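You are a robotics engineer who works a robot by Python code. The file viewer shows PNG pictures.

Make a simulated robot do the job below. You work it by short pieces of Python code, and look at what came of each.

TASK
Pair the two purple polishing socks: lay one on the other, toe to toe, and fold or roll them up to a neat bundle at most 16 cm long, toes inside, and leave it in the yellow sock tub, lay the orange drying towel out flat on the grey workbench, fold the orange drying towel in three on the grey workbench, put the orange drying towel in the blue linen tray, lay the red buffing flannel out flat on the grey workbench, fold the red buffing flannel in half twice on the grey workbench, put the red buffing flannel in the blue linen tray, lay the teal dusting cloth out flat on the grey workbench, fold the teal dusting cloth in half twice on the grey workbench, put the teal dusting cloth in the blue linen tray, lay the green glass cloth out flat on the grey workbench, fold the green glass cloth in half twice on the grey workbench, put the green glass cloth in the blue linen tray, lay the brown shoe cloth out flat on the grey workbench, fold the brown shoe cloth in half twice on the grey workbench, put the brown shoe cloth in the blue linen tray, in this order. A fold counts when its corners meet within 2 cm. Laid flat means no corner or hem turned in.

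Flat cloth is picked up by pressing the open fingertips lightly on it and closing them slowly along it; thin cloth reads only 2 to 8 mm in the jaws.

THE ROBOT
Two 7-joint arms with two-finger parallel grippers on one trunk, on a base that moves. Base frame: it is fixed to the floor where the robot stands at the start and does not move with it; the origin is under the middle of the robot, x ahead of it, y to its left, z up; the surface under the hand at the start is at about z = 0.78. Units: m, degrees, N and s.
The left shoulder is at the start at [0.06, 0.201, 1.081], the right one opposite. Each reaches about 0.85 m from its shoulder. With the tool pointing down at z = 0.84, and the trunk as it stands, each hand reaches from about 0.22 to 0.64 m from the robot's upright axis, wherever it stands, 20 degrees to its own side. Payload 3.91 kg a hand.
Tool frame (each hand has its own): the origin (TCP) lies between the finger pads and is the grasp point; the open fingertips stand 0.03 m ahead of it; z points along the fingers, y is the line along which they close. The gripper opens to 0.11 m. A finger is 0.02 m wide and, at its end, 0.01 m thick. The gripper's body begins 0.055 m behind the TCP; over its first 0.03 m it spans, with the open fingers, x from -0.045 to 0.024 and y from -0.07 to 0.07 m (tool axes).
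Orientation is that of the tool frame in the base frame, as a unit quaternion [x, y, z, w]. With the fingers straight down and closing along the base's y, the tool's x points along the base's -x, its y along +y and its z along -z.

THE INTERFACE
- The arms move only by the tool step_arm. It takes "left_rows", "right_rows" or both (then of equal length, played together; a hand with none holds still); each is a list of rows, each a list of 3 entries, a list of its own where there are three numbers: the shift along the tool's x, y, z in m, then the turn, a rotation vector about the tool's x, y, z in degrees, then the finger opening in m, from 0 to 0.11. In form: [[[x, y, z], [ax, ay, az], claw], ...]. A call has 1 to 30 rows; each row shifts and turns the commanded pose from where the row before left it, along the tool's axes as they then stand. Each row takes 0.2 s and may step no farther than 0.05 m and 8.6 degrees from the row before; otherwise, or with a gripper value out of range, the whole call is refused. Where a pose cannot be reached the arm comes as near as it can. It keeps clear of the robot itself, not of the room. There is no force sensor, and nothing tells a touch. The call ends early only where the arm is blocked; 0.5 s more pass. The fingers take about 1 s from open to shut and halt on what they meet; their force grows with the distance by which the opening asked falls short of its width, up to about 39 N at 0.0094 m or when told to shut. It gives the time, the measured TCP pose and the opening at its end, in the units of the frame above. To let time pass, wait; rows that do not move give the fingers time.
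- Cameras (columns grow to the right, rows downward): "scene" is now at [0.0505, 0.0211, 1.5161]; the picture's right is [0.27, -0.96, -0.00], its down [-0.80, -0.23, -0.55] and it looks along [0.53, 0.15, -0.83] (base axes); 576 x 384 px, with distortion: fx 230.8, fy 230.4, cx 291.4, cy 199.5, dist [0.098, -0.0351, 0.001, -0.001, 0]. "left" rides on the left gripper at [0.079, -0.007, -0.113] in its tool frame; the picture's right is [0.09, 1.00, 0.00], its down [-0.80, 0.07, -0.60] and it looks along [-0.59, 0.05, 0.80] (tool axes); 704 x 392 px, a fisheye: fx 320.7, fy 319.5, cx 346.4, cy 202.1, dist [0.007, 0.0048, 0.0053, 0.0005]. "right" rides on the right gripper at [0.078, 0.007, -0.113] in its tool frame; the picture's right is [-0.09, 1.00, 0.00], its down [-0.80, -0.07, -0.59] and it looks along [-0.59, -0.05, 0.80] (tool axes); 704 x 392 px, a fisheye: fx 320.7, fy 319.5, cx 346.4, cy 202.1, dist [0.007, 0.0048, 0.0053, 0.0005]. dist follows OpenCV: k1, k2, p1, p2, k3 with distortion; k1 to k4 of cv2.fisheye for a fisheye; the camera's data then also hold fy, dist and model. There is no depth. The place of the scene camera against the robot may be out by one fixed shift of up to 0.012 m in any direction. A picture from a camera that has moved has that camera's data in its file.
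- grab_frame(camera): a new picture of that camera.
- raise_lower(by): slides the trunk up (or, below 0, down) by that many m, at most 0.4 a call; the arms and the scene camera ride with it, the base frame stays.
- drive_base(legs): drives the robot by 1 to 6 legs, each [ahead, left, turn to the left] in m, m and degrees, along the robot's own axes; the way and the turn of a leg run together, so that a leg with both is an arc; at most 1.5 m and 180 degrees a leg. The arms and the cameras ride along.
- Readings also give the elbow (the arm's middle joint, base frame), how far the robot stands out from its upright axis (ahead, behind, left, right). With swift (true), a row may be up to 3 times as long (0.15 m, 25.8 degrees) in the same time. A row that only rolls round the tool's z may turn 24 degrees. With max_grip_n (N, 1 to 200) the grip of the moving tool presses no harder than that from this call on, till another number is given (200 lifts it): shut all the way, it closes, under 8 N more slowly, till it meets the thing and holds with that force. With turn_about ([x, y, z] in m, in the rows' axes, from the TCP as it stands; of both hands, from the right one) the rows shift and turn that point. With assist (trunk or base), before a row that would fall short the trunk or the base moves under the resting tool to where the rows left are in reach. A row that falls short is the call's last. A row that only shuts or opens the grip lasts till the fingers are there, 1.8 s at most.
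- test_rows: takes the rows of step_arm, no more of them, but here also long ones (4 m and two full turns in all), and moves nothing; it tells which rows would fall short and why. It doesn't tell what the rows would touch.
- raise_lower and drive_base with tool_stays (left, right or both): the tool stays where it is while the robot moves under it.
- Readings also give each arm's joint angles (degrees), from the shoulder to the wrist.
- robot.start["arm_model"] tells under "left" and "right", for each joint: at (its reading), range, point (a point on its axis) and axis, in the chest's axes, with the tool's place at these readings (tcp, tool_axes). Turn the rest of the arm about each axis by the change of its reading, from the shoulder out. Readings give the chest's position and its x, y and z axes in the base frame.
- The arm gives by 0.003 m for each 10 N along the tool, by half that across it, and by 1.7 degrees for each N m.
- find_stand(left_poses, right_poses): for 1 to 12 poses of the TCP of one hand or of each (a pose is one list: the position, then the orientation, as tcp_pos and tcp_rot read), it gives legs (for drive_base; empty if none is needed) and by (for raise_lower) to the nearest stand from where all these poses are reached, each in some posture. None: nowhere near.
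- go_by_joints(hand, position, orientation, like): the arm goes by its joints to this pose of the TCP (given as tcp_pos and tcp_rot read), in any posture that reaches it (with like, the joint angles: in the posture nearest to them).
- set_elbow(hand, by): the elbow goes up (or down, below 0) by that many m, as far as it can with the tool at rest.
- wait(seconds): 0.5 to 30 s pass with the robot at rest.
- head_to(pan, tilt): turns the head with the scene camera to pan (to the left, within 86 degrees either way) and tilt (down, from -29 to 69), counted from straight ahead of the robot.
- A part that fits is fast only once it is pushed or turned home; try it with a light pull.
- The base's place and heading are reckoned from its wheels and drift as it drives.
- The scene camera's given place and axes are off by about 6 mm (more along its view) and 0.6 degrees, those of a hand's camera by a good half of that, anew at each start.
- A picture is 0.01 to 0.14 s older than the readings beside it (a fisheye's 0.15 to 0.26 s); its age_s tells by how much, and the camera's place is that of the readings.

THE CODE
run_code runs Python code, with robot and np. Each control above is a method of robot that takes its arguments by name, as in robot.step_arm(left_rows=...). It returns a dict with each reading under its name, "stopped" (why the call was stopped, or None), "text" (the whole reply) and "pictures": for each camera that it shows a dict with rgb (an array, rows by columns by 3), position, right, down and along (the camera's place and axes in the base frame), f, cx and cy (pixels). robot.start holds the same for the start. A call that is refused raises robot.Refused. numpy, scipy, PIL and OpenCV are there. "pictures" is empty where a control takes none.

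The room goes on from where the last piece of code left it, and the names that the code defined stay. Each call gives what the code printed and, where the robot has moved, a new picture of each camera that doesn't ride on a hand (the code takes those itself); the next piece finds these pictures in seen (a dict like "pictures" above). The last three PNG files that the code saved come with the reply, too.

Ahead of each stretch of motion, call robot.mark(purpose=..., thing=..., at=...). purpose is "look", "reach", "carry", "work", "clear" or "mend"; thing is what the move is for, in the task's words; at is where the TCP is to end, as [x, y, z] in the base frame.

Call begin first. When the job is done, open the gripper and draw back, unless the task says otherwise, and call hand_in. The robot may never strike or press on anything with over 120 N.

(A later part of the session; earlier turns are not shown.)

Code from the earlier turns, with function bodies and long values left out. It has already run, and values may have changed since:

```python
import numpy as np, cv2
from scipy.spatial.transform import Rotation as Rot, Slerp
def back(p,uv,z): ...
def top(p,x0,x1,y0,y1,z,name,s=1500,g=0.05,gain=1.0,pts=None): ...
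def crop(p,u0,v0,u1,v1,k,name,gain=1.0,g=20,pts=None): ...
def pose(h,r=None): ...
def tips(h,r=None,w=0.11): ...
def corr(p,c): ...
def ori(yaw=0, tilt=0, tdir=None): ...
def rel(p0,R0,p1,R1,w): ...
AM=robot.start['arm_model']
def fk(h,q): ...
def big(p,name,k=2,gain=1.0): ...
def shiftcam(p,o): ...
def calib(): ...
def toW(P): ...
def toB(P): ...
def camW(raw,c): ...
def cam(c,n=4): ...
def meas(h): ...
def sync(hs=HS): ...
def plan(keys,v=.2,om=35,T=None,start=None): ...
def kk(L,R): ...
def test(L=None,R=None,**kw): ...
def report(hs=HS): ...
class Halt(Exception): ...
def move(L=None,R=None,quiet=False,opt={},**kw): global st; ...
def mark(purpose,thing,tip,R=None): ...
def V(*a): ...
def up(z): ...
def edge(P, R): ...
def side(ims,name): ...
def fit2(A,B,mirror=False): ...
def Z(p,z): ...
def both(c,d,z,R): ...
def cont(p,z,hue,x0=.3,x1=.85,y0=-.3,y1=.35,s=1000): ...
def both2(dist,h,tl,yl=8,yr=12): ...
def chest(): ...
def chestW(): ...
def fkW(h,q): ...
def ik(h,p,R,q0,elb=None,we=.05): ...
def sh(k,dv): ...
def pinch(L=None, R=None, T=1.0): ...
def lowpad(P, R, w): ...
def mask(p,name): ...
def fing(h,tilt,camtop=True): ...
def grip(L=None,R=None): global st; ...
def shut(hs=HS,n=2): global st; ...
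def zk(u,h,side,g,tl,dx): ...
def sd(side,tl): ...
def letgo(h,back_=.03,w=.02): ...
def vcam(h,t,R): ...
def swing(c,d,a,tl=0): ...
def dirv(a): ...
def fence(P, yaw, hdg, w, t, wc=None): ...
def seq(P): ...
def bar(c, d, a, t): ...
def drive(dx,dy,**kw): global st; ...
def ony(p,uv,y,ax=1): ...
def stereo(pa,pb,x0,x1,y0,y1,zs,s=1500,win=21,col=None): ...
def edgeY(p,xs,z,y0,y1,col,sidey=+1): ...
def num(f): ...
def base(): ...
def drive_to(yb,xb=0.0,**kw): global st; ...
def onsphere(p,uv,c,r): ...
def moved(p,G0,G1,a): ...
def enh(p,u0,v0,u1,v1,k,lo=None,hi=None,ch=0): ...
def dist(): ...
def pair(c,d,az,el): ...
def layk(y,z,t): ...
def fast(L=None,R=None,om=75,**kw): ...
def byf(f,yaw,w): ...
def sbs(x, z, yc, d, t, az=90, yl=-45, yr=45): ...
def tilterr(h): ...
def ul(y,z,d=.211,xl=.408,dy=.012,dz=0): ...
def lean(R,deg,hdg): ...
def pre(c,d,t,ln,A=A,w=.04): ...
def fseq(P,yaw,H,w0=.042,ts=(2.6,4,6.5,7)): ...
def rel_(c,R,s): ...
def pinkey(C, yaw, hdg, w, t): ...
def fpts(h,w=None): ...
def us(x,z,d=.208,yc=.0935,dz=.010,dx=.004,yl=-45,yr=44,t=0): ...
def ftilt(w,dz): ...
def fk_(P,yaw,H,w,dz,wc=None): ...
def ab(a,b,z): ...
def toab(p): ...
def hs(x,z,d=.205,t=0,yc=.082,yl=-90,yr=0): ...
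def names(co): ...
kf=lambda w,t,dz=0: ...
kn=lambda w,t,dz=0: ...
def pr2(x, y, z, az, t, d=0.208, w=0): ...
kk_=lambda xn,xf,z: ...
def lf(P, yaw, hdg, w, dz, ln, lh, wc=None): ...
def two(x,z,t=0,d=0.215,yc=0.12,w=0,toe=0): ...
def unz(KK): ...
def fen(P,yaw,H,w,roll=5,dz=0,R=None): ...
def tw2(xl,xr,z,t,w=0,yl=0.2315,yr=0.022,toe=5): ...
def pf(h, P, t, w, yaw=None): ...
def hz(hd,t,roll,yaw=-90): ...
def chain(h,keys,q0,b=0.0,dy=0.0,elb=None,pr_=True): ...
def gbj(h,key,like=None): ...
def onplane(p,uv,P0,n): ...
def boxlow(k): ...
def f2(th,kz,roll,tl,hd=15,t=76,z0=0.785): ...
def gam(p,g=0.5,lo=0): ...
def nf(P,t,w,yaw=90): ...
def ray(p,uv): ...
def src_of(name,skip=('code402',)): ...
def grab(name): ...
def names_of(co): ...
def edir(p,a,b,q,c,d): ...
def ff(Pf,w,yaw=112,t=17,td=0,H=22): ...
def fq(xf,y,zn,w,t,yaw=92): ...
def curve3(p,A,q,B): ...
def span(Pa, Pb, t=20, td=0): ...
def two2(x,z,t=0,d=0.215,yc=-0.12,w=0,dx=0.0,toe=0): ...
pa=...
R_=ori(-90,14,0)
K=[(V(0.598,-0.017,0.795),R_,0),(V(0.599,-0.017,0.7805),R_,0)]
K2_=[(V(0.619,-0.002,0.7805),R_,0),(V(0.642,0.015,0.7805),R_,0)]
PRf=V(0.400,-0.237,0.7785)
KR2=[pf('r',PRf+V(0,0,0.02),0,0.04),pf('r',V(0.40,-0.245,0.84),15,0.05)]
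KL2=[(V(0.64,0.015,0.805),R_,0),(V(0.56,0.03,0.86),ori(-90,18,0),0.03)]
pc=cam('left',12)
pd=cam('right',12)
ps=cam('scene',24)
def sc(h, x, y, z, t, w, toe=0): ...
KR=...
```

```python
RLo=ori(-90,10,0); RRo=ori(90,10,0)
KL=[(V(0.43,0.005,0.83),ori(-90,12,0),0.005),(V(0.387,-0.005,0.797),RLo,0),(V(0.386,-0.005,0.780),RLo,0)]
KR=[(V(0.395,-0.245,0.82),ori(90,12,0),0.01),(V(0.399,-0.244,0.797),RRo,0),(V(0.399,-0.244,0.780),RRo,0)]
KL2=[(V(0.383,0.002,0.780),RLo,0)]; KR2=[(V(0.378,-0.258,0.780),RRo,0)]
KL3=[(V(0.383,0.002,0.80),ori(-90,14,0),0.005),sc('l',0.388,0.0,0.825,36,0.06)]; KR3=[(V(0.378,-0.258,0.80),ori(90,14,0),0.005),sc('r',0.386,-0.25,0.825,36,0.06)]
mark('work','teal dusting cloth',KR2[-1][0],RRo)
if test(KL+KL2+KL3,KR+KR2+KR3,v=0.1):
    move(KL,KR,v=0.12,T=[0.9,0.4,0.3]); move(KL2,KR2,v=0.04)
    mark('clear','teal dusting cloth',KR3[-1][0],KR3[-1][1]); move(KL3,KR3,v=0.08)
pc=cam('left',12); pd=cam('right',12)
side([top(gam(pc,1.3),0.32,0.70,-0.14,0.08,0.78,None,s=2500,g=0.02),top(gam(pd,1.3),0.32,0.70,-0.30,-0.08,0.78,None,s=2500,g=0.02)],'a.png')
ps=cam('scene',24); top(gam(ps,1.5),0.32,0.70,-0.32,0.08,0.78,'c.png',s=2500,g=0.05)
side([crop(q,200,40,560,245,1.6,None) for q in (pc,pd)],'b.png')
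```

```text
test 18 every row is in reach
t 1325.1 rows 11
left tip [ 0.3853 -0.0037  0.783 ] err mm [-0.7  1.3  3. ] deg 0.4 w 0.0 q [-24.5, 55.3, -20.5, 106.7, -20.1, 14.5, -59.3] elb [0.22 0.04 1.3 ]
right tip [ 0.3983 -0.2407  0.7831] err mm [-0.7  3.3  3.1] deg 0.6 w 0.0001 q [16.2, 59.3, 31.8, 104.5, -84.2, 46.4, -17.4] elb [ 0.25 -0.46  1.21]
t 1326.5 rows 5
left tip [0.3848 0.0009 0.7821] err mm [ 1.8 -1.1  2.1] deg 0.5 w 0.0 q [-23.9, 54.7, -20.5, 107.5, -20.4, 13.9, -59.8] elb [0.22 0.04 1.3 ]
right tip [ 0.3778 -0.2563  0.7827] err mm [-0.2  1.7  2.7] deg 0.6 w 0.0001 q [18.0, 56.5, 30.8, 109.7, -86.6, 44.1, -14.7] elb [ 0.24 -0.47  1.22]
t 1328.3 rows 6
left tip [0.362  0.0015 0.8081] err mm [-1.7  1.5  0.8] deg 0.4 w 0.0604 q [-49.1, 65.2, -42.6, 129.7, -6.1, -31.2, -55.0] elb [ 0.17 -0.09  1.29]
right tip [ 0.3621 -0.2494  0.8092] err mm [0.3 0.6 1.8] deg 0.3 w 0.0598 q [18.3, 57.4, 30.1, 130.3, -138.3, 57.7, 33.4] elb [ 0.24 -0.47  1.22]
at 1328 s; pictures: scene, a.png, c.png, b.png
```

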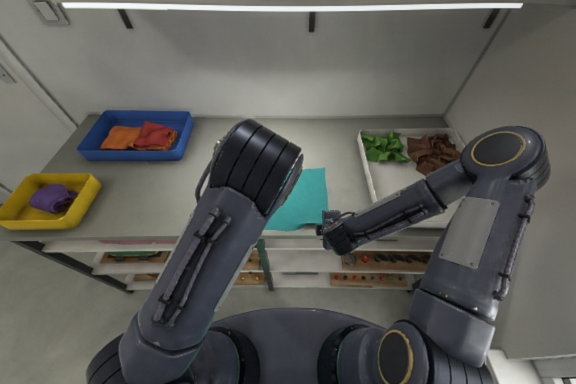

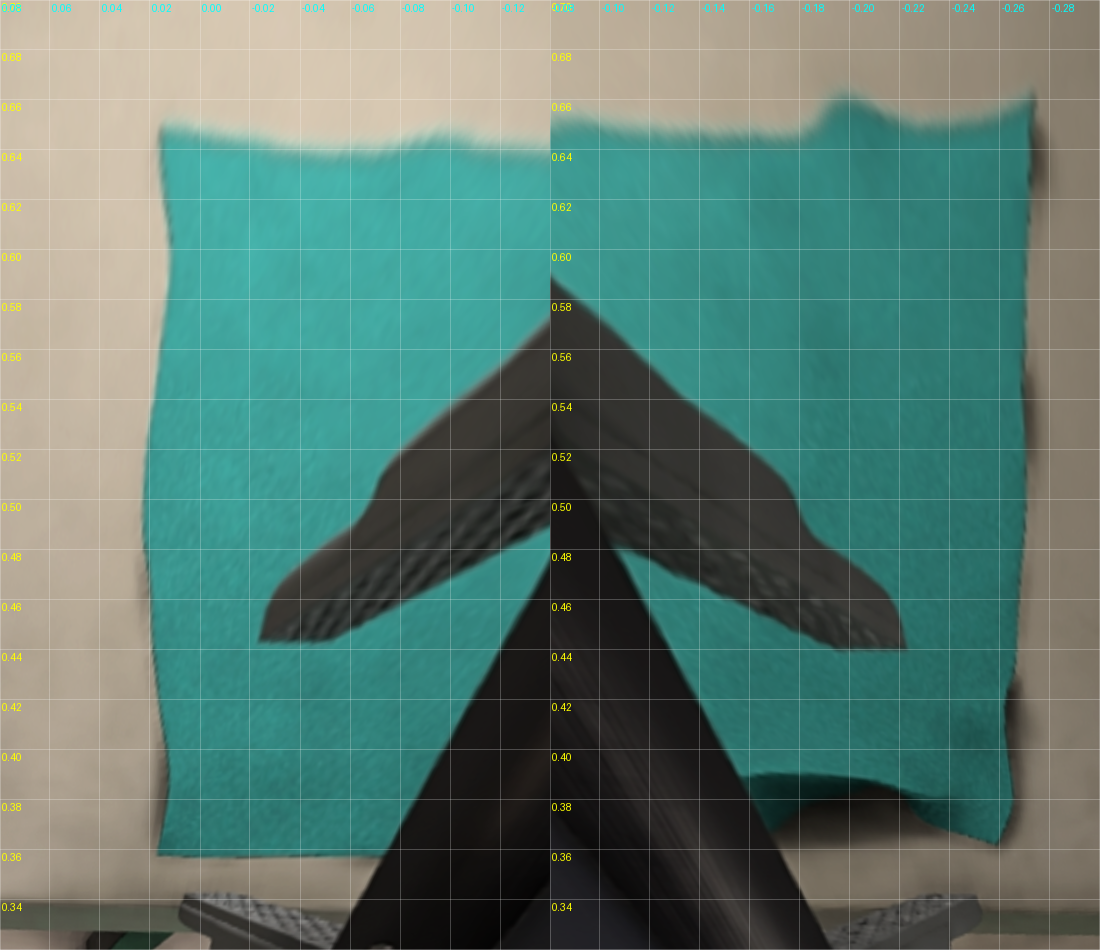

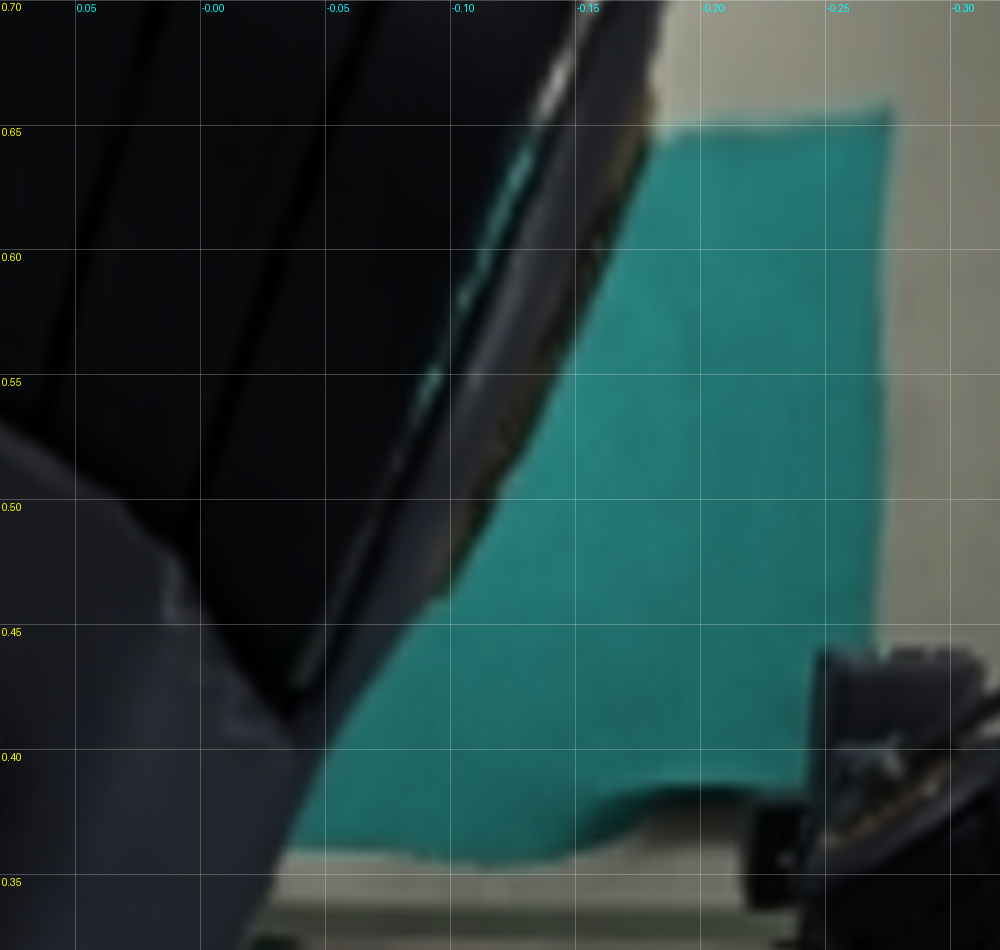

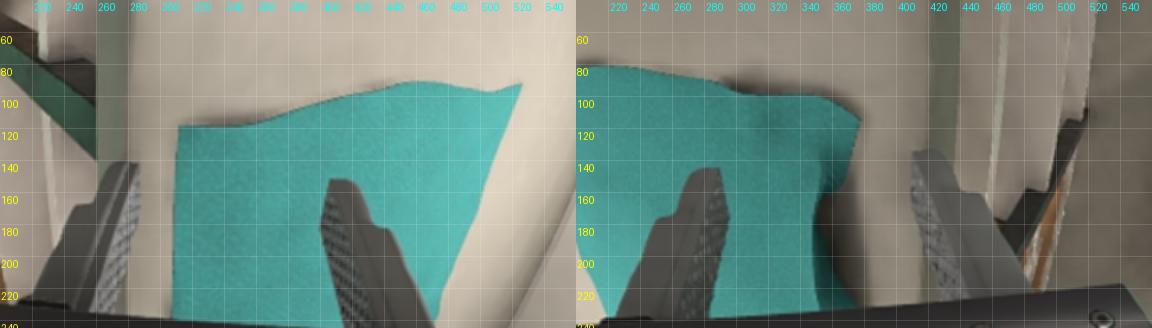

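```python
pd=cam('right',20); crop(gam(pd,0.8),260,70,440,240,6,'a.png',g=10)
ps=cam('scene',30); crop(gam(ps,0.9),270,195,335,240,16,'b.png',g=5)
print(pd['position'])
top(pa,0.32,0.40,-0.06,0.06,0.779,'c.png',s=5000,g=0.01)
```

```text
[ 0.2728 -0.3248  0.9235]
at 1328 s; pictures: a.png, b.png, c.png
```

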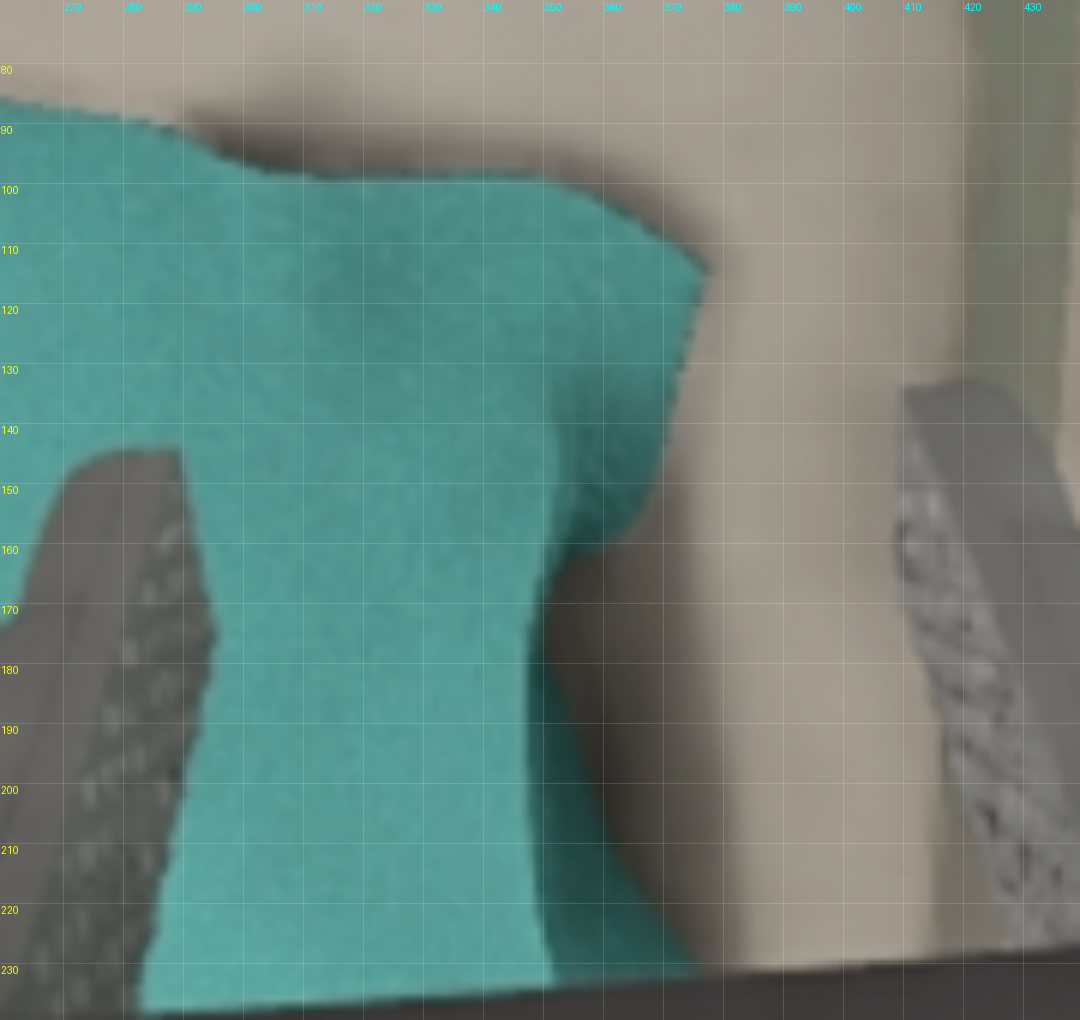

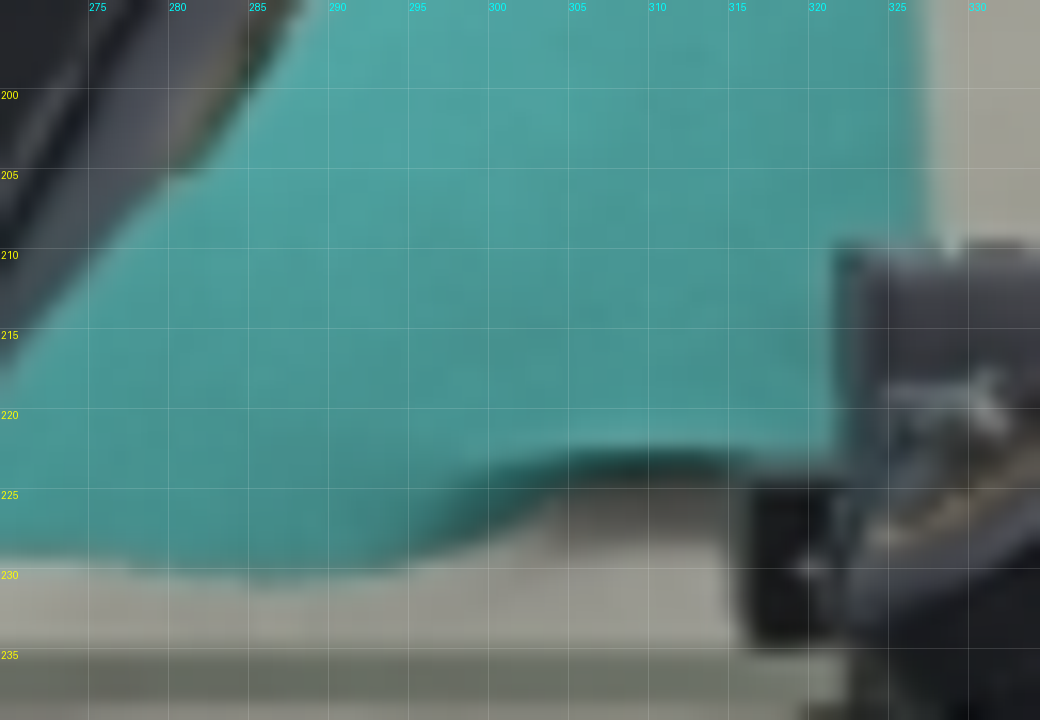

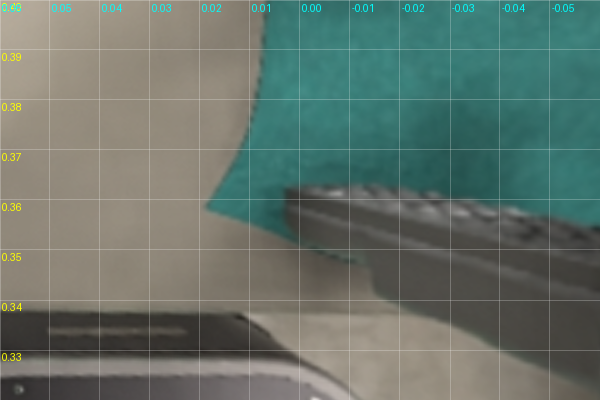

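```python
XE=0.338
KL=[sc('l',0.382,-0.005,0.80,40,0.072),sc('l',0.381,-0.005,0.7785,40,0.072)]; KR=[sc('r',0.386,-0.243,0.80,40,0.072),sc('r',0.385,-0.243,0.7785,40,0.072)]
KL2=[sc('l',0.3415,-0.004,0.7785,40,0.072)]; KR2=[sc('r',0.3415,-0.245,0.7785,40,0.072)]
mark('work','teal dusting cloth',KR2[-1][0],KR2[-1][1])
if test(KL+KL2,KR+KR2,v=0.06):
    move(KL,KR,v=0.05); move(KL2,KR2,v=0.05)
pc=cam('left',12); pd=cam('right',12)
side([crop(gam(q,0.9),230,60,470,245,2.4,None) for q in (pc,pd)],'b.png')
ps=cam('scene',20); crop(gam(ps,0.9),240,160,345,255,10,'a.png',g=0)
side([top(gam(pc,1.3),0.29,0.66,-0.14,0.08,0.78,None,s=2500,g=0.02),top(gam(pd,1.3),0.29,0.66,-0.30,-0.08,0.78,None,s=2500,g=0.02)],'c.png')
```

```text
test 10 every row is in reach
t 1330.1 rows 7
left tip [ 0.3534 -0.0028  0.7569] err mm [-0.1  2.2  1.6] deg 1.0 w 0.072 q [-48.4, 80.5, -39.0, 128.3, 3.9, -45.5, -53.3] elb [ 0.19 -0.14  1.22]
right tip [ 0.3559 -0.2427  0.7575] err mm [-1.5  0.3  2.1] deg 0.9 w 0.0721 q [19.5, 70.5, 24.7, 128.3, -154.5, 67.9, 41.2] elb [ 0.27 -0.46  1.15]
t 1331.6 rows 6
left tip [ 0.3157 -0.003   0.7579] err mm [1.8 1.  2.5] deg 0.9 w 0.0721 q [-51.1, 82.6, -36.4, 134.4, 7.8, -51.5, -52.6] elb [ 0.18 -0.15  1.21]
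right tip [ 0.3143 -0.2455  0.7582] err mm [ 0.4 -0.5  2.9] deg 0.8 w 0.0721 q [19.6, 73.4, 23.3, 134.9, -157.5, 76.4, 45.5] elb [ 0.28 -0.46  1.13]
at 1332 s; pictures: scene, b.png, a.png, c.png
```

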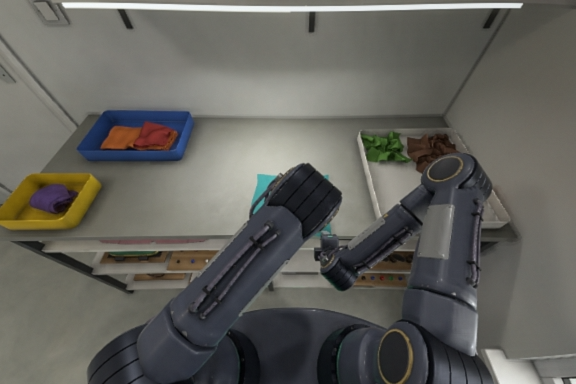

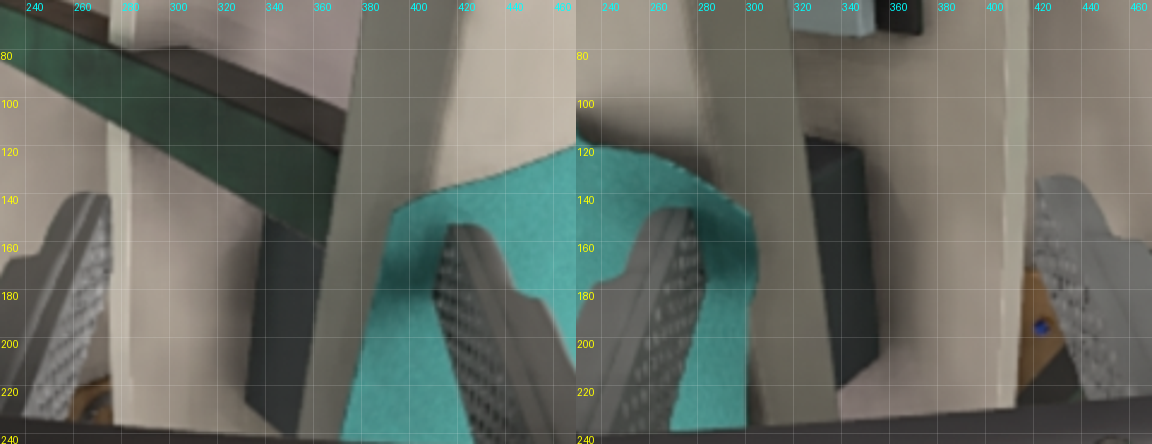

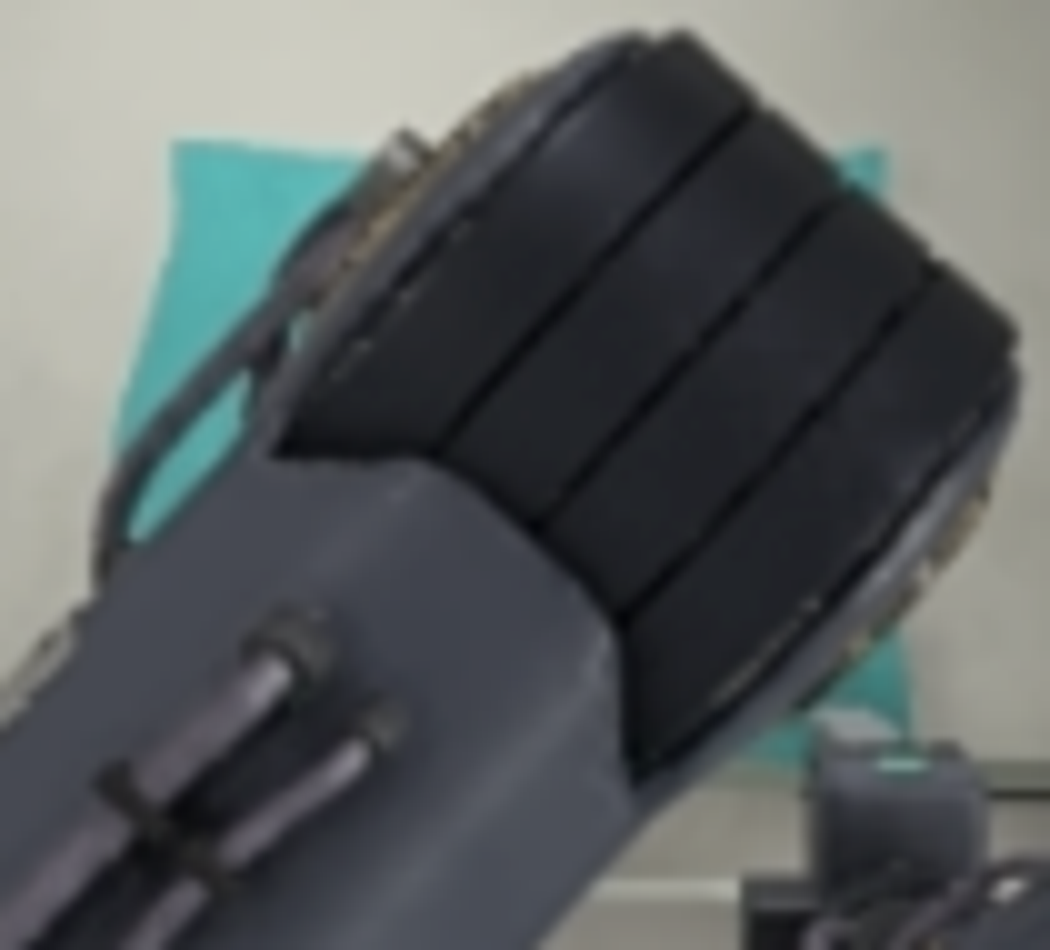

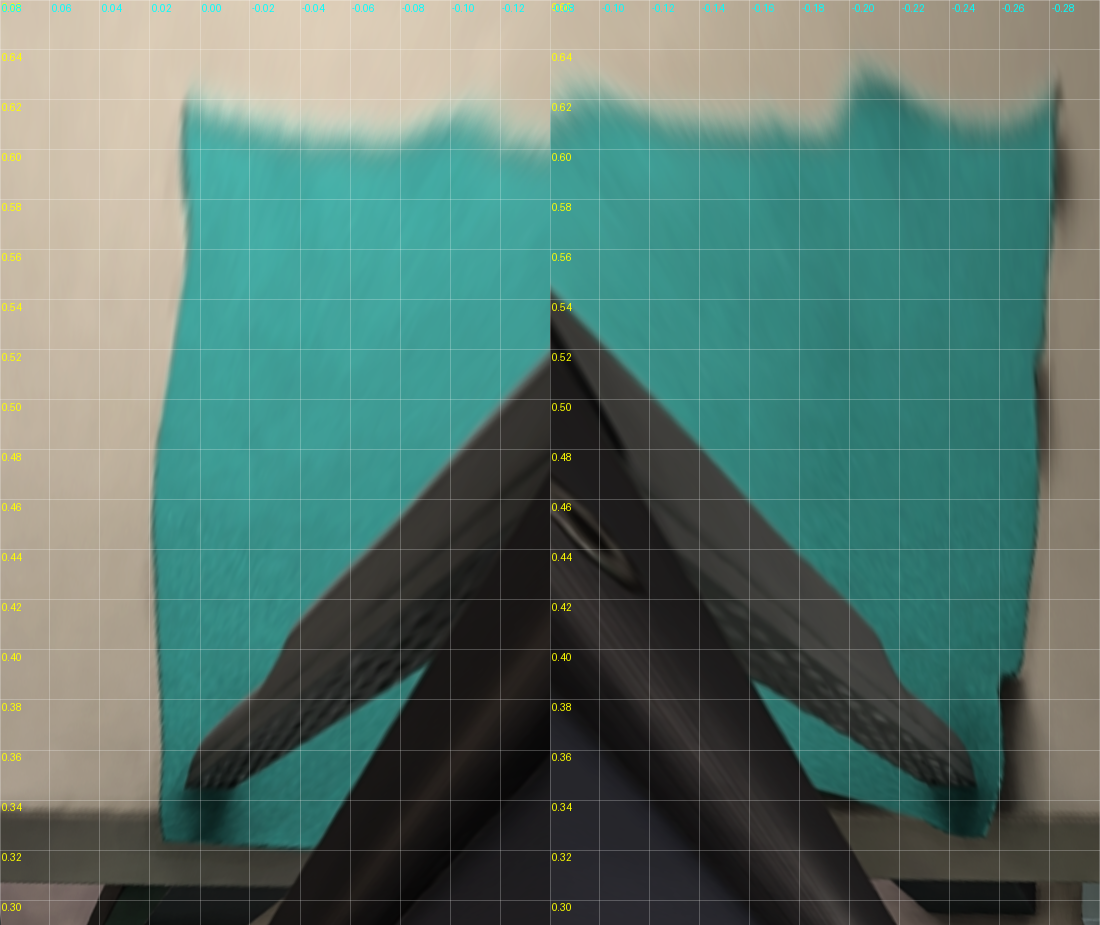

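```python
def scoop(h,y,t=40,w0=0.072,z=0.7785,x=None,toe=0):
    x=XE if x is None else x
    return [sc(h,x+0.001,y,z,t,w0*0.6,toe),sc(h,x,y,z+0.001,t,0.016,toe),sc(h,x-0.001,y,z+0.005,t,0.006,toe),sc(h,x-0.001,y,z+0.006,t,0.0,toe)]
KR=scoop('r',-0.247)
mark('mend','teal dusting cloth',KR[-1][0],KR[-1][1])
KR2=[sc('r',0.343,-0.249,0.822,45,0.0)]
if test(None,KR+KR2,T=[0.5,0.6,0.4,0.5,0.5]):
    move(None,KR,T=[0.5,0.6,0.4,0.5]); pa=cam('right',4); move(None,KR2,v=0.06)
pd=cam('right',12)
side([crop(gam(q,0.9),230,60,470,245,2.4,None) for q in (pa,pd)],'b.png'); big(pd,'a.png',1.5)
```

```text
test 14 every row is in reach
t 1339.0 rows 12
right tip [ 0.3365 -0.247   0.7863] err mm [-0.5  0.   1.8] deg 0.5 w 0.0019 q [19.0, 65.9, 26.8, 134.3, -151.1, 69.8, 42.0] elb [ 0.26 -0.47  1.17]
t 1340.5 rows 5
right tip [ 0.3412 -0.2483  0.8217] err mm [-1.8  0.7 -0.3] deg 0.4 w 0.0019 q [18.3, 61.4, 29.0, 137.7, -151.0, 72.4, 43.1] elb [ 0.25 -0.47  1.2 ]
at 1340 s; pictures: scene, b.png, a.png
```

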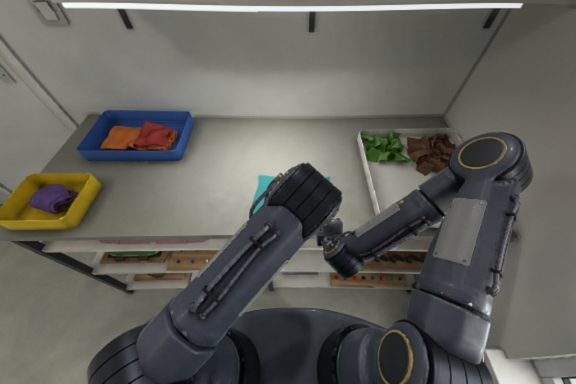

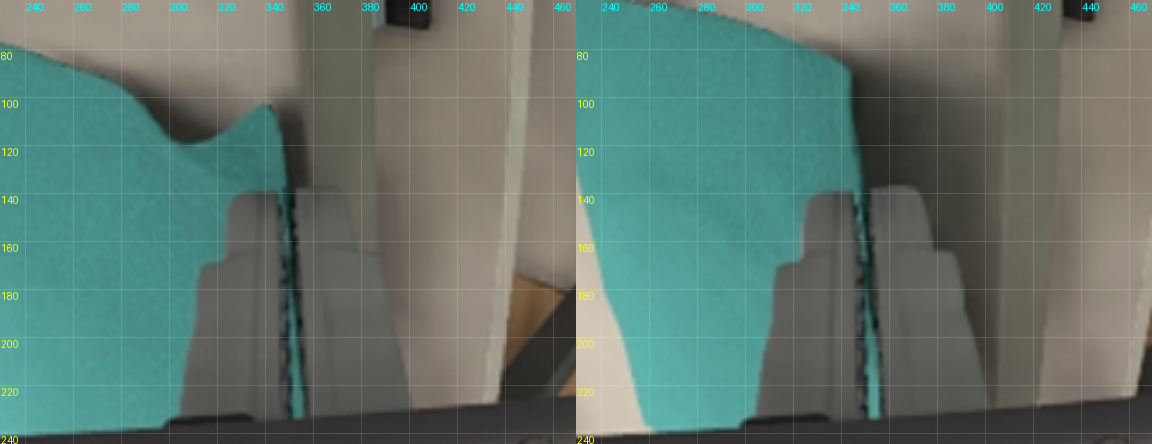

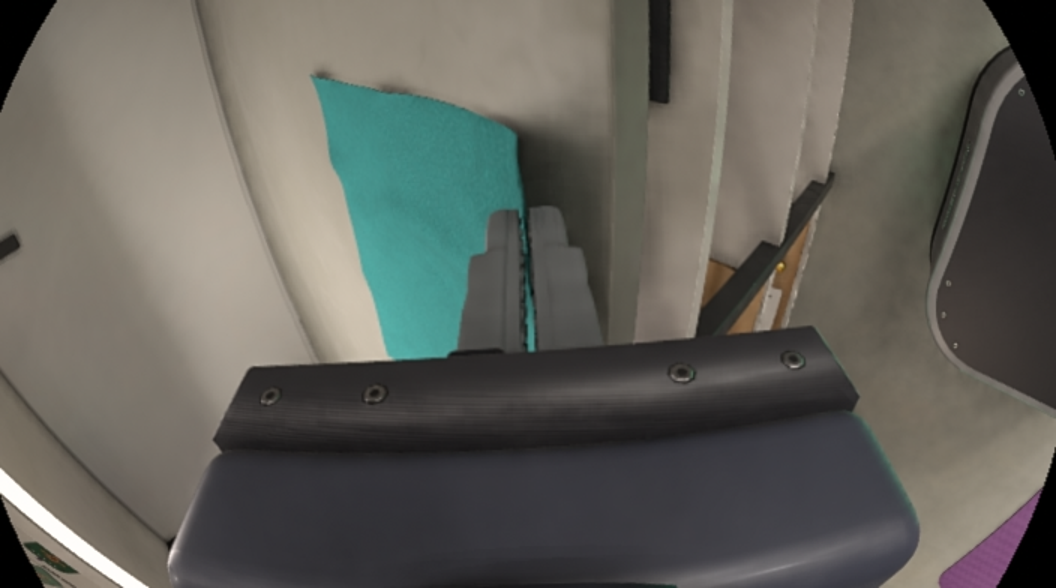

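```python
KR=[sc('r',0.337,-0.253,0.795,45,0.0),sc('r',0.334,-0.255,0.785,45,0.0)]
KR2=[sc('r',0.334,-0.255,0.785,45,0.03)]
mark('mend','teal dusting cloth',KR[-1][0],KR[-1][1])
KL3=[sc('l',0.338,-0.003,0.815,38,0.05),sc('l',0.36,-0.003,0.85,30,0.03),(V(0.50,-0.005,0.85),ori(-90,16,0),0.0),(V(0.588,-0.014,0.81),ori(-90,14,0),0.0)]
KR3=[sc('r',0.315,-0.255,0.812,42,0.04),sc('r',0.35,-0.255,0.85,30,0.03),(V(0.50,-0.255,0.85),ori(90,16,0),0.0),(V(0.592,-0.26,0.81),ori(90,14,0),0.0)]
if test(None,KR+KR2,v=0.05):
    move(None,KR,v=0.05,quiet=True); move(None,KR2,T=[0.6]); pa=cam('right',4)
    if test(KL3,KR3,v=0.15): move(KL3,KR3,v=0.15)
ps=cam('scene',20); top(gam(ps,1.4),0.28,0.68,-0.32,0.08,0.78,'c.png',s=2500,g=0.05)
pc=cam('left',8); pd=cam('right',8)
side([top(gam(pc,1.3),0.29,0.66,-0.14,0.08,0.78,None,s=2500,g=0.02),top(gam(pd,1.3),0.29,0.66,-0.32,-0.10,0.78,None,s=2500,g=0.02)],'a.png')
```

```text
test 7 every row is in reach
t 1344.0 rows 5
right tip [ 0.3235 -0.2536  0.7749] err mm [0.1 1.4 0.5] deg 0.2 w 0.0303 q [19.9, 71.9, 22.3, 136.4, -161.3, 79.5, 47.0] elb [ 0.27 -0.46  1.14]
test 14 every row is in reach
t 1347.3 rows 14
left tip [ 0.5869 -0.0102  0.8115] err mm [-1.1  3.8  1.5] deg 0.1 w 0.0 q [-13.4, 69.6, -12.6, 58.1, -14.7, 42.5, -72.8] elb [0.27 0.05 1.22]
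right tip [ 0.5923 -0.258   0.8124] err mm [0.3 2.  2.4] deg 0.1 w 0.0003 q [11.4, 72.9, 36.7, 58.3, -69.7, 58.5, -52.9] elb [ 0.29 -0.42  1.15]
at 1347 s; pictures: scene, c.png, a.png
```

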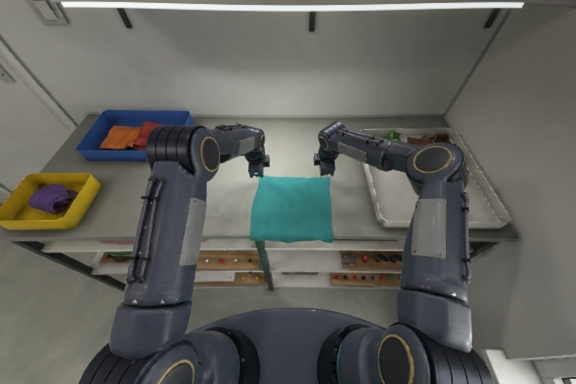

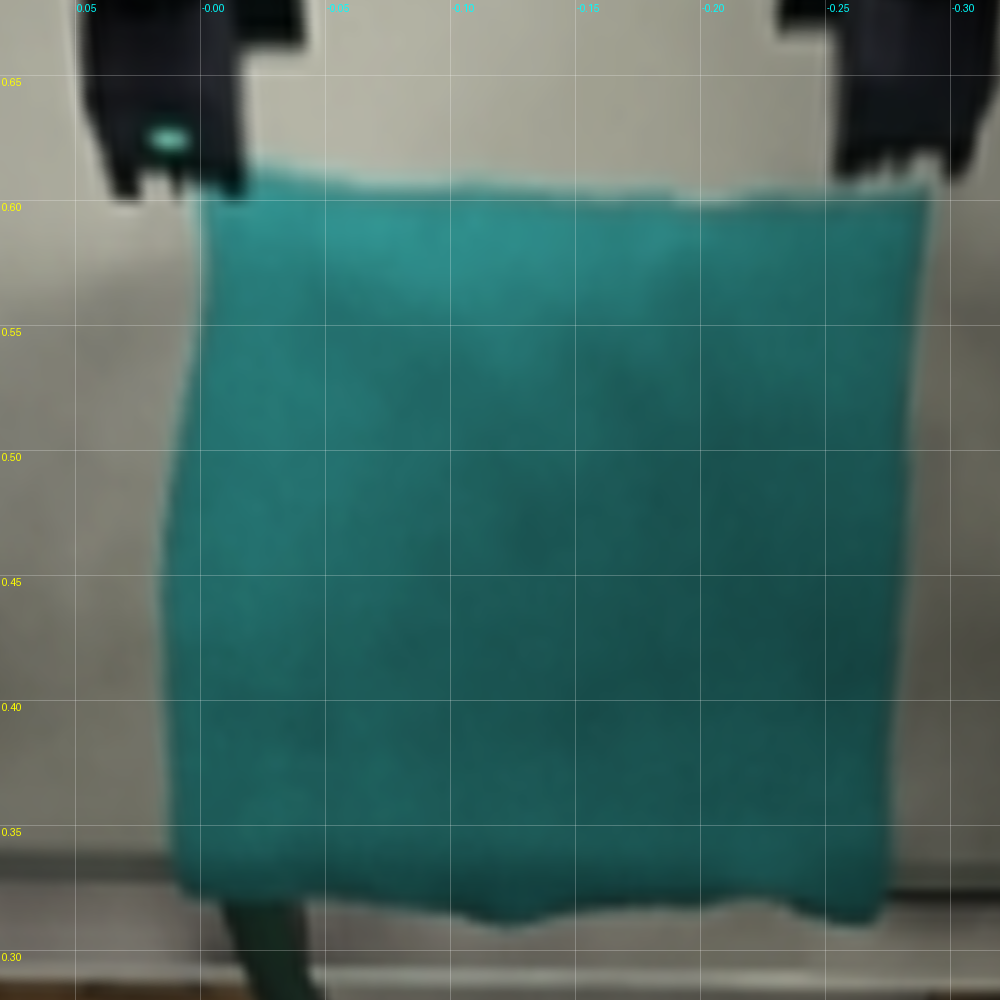

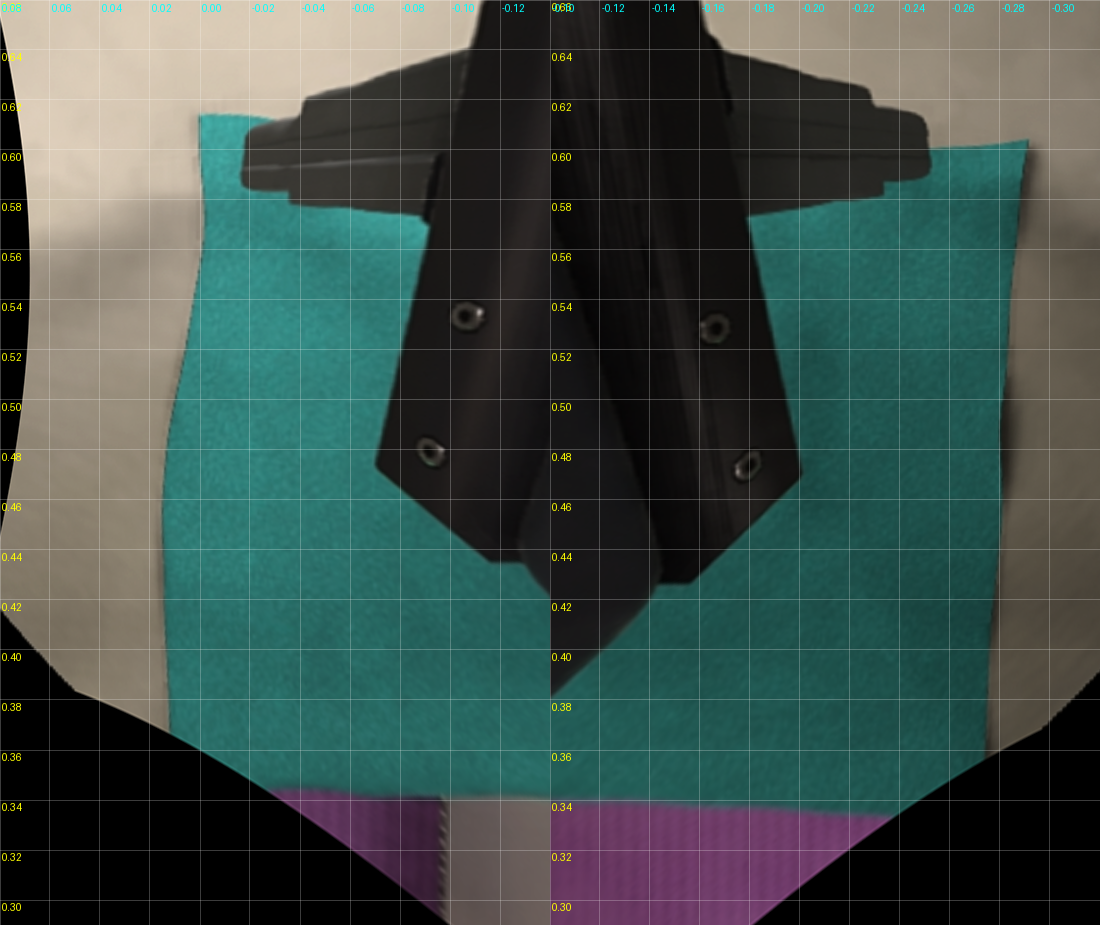

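```python
RLo=ori(-90,15,0); RRo=ori(90,15,0)
KL=[(V(0.602,-0.019,0.797),RLo,0),(V(0.603,-0.019,0.7805),RLo,0)]; KR=[(V(0.593,-0.273,0.797),RRo,0),(V(0.593,-0.273,0.7805),RRo,0)]
KL2=[(V(0.636,-0.007,0.7805),RLo,0)]; KR2=[(V(0.636,-0.261,0.7805),RRo,0)]
KL3=[(V(0.633,-0.007,0.805),RLo,0),(V(0.53,0.0,0.85),ori(-90,20,0),0.03),sc('l',0.42,0.0,0.835,30,0.06)]
KR3=[(V(0.633,-0.261,0.805),RRo,0),(V(0.53,-0.262,0.85),ori(90,20,0),0.03),sc('r',0.42,-0.258,0.835,30,0.06)]
mark('work','teal dusting cloth',KR2[-1][0],RRo)
if test(KL+KL2+KL3,KR+KR2+KR3,v=0.1):
    move(KL,KR,v=0.06,quiet=True); move(KL2,KR2,v=0.05)
    mark('clear','teal dusting cloth',KR3[-1][0],KR3[-1][1]); move(KL3,KR3,v=0.13)
ps=cam('scene',20); top(gam(ps,1.4),0.30,0.70,-0.32,0.08,0.78,'c.png',s=2500,g=0.05)
pc=cam('left',8); pd=cam('right',8)
side([top(gam(pc,1.3),0.32,0.68,-0.14,0.08,0.78,None,s=2500,g=0.02),top(gam(pd,1.3),0.32,0.68,-0.32,-0.10,0.78,None,s=2500,g=0.02)],'a.png')
```

```text
test 20 every row is in reach
t 1350.1 rows 6
left tip [ 0.636  -0.0044  0.7839] err mm [0.  2.6 3.4] deg 0.2 w 0.0 q [-8.8, 80.6, -10.7, 38.0, -14.3, 49.4, -76.6] elb [0.29 0.05 1.15]
right tip [ 0.6368 -0.26    0.7828] err mm [0.8 1.  2.3] deg 0.3 w 0.0003 q [8.0, 82.3, 36.5, 40.2, -67.8, 59.2, -62.5] elb [ 0.3  -0.38  1.11]
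t 1353.0 rows 12
left tip [0.3932 0.0031 0.8201] err mm [-0.9  3.1  0.1] deg 0.3 w 0.0601 q [-42.6, 57.1, -39.3, 121.4, -14.1, -14.7, -56.3] elb [ 0.18 -0.04  1.32]
right tip [ 0.3933 -0.256   0.82  ] err mm [-0.7  2.  -0. ] deg 0.2 w 0.0599 q [16.7, 51.9, 29.5, 121.9, -121.4, 45.6, 18.6] elb [ 0.23 -0.47  1.25]
at 1353 s; pictures: scene, c.png, a.png
```

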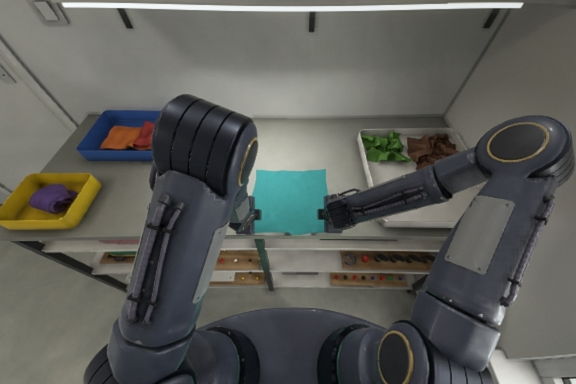

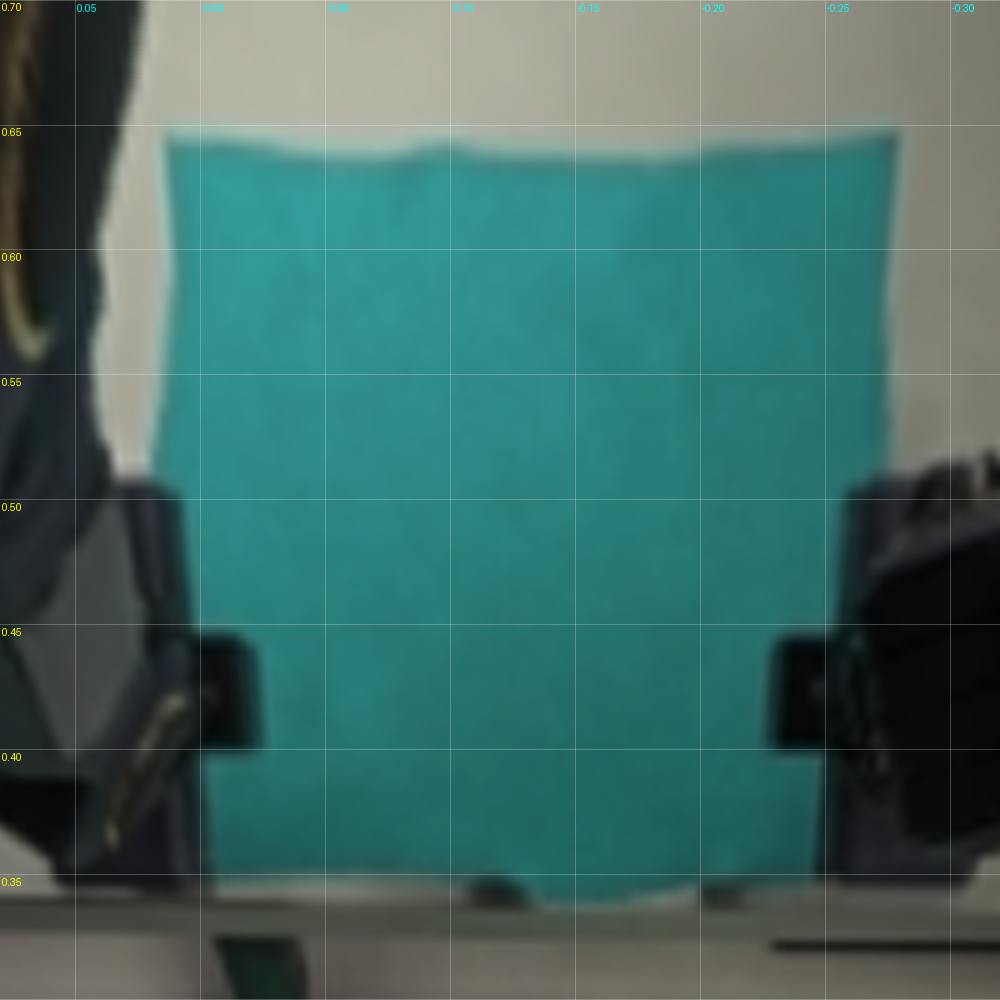

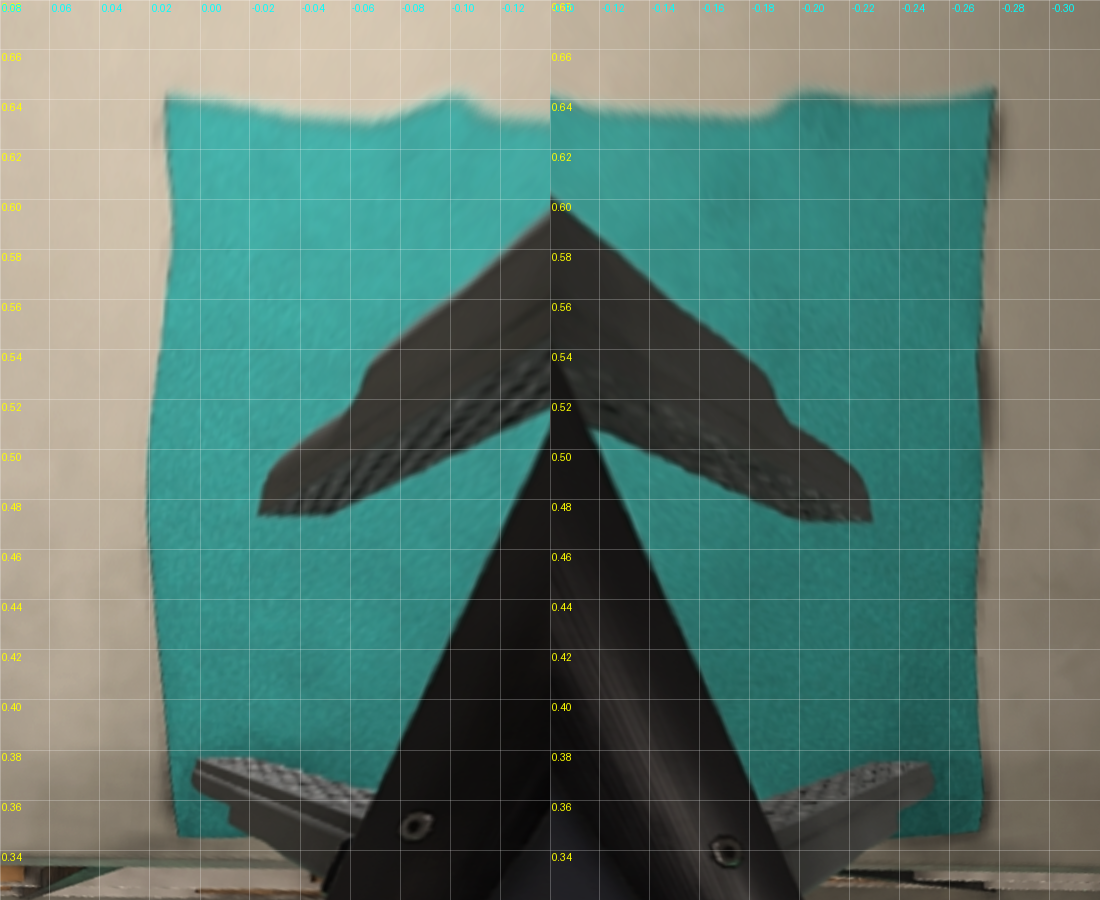

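```python
st=robot.wait(seconds=1.0)
XE=0.337; yl,yr=-0.011,-0.253
KL=[sc('l',0.382,yl,0.812,39,0.07),sc('l',0.372,yl,0.795,40,0.072),sc('l',0.372,yl,0.7785,40,0.072)]
KR=[sc('r',0.382,yr,0.812,39,0.07),sc('r',0.372,yr,0.795,40,0.072),sc('r',0.372,yr,0.7785,40,0.072)]
KL2=[sc('l',0.339,yl,0.7785,40,0.07)]+scoop('l',yl,w0=0.07); KR2=[sc('r',0.339,yr,0.7785,40,0.07)]+scoop('r',yr,w0=0.07)
mark('reach','teal dusting cloth',KR2[-1][0],KR2[-1][1])
print([ (k[0]-k[1].as_matrix()[:,1]*np.sign(k[1].as_matrix()[0,1])*k[2]/2).round(3) for k in KL])
if test(KL+KL2,KR+KR2,v=0.08):
    move(KL,KR,v=0.07,quiet=True); move(KL2,KR2,v=0.06,T=[0.6,0.5,0.6,0.4,0.5])
pc=cam('left',8); pd=cam('right',8)
side([crop(gam(q,0.9),230,60,470,245,2.4,None) for q in (pc,pd)],'b.png')
side([top(gam(pc,1.3),0.30,0.66,-0.14,0.08,0.78,None,s=2500,g=0.02),top(gam(pd,1.3),0.30,0.66,-0.32,-0.10,0.78,None,s=2500,g=0.02)],'a.png')
```

```text
[array([ 0.328, -0.011,  0.768]), array([ 0.317, -0.011,  0.749]), array([ 0.317, -0.011,  0.732])]
test 13 every row is in reach
t 1359.9 rows 15
left tip [ 0.3349 -0.0105  0.7857] err mm [-1.1  0.5  1.2] deg 0.2 w 0.0 q [-52.6, 75.1, -39.6, 133.4, 3.7, -43.2, -53.6] elb [ 0.16 -0.13  1.25]
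right tip [ 0.3327 -0.2512  0.7857] err mm [-3.3  1.8  1.2] deg 0.6 w 0.002 q [19.7, 65.0, 26.8, 134.7, -150.6, 68.5, 41.4] elb [ 0.26 -0.47  1.18]
at 1360 s; pictures: scene, b.png, a.png
```

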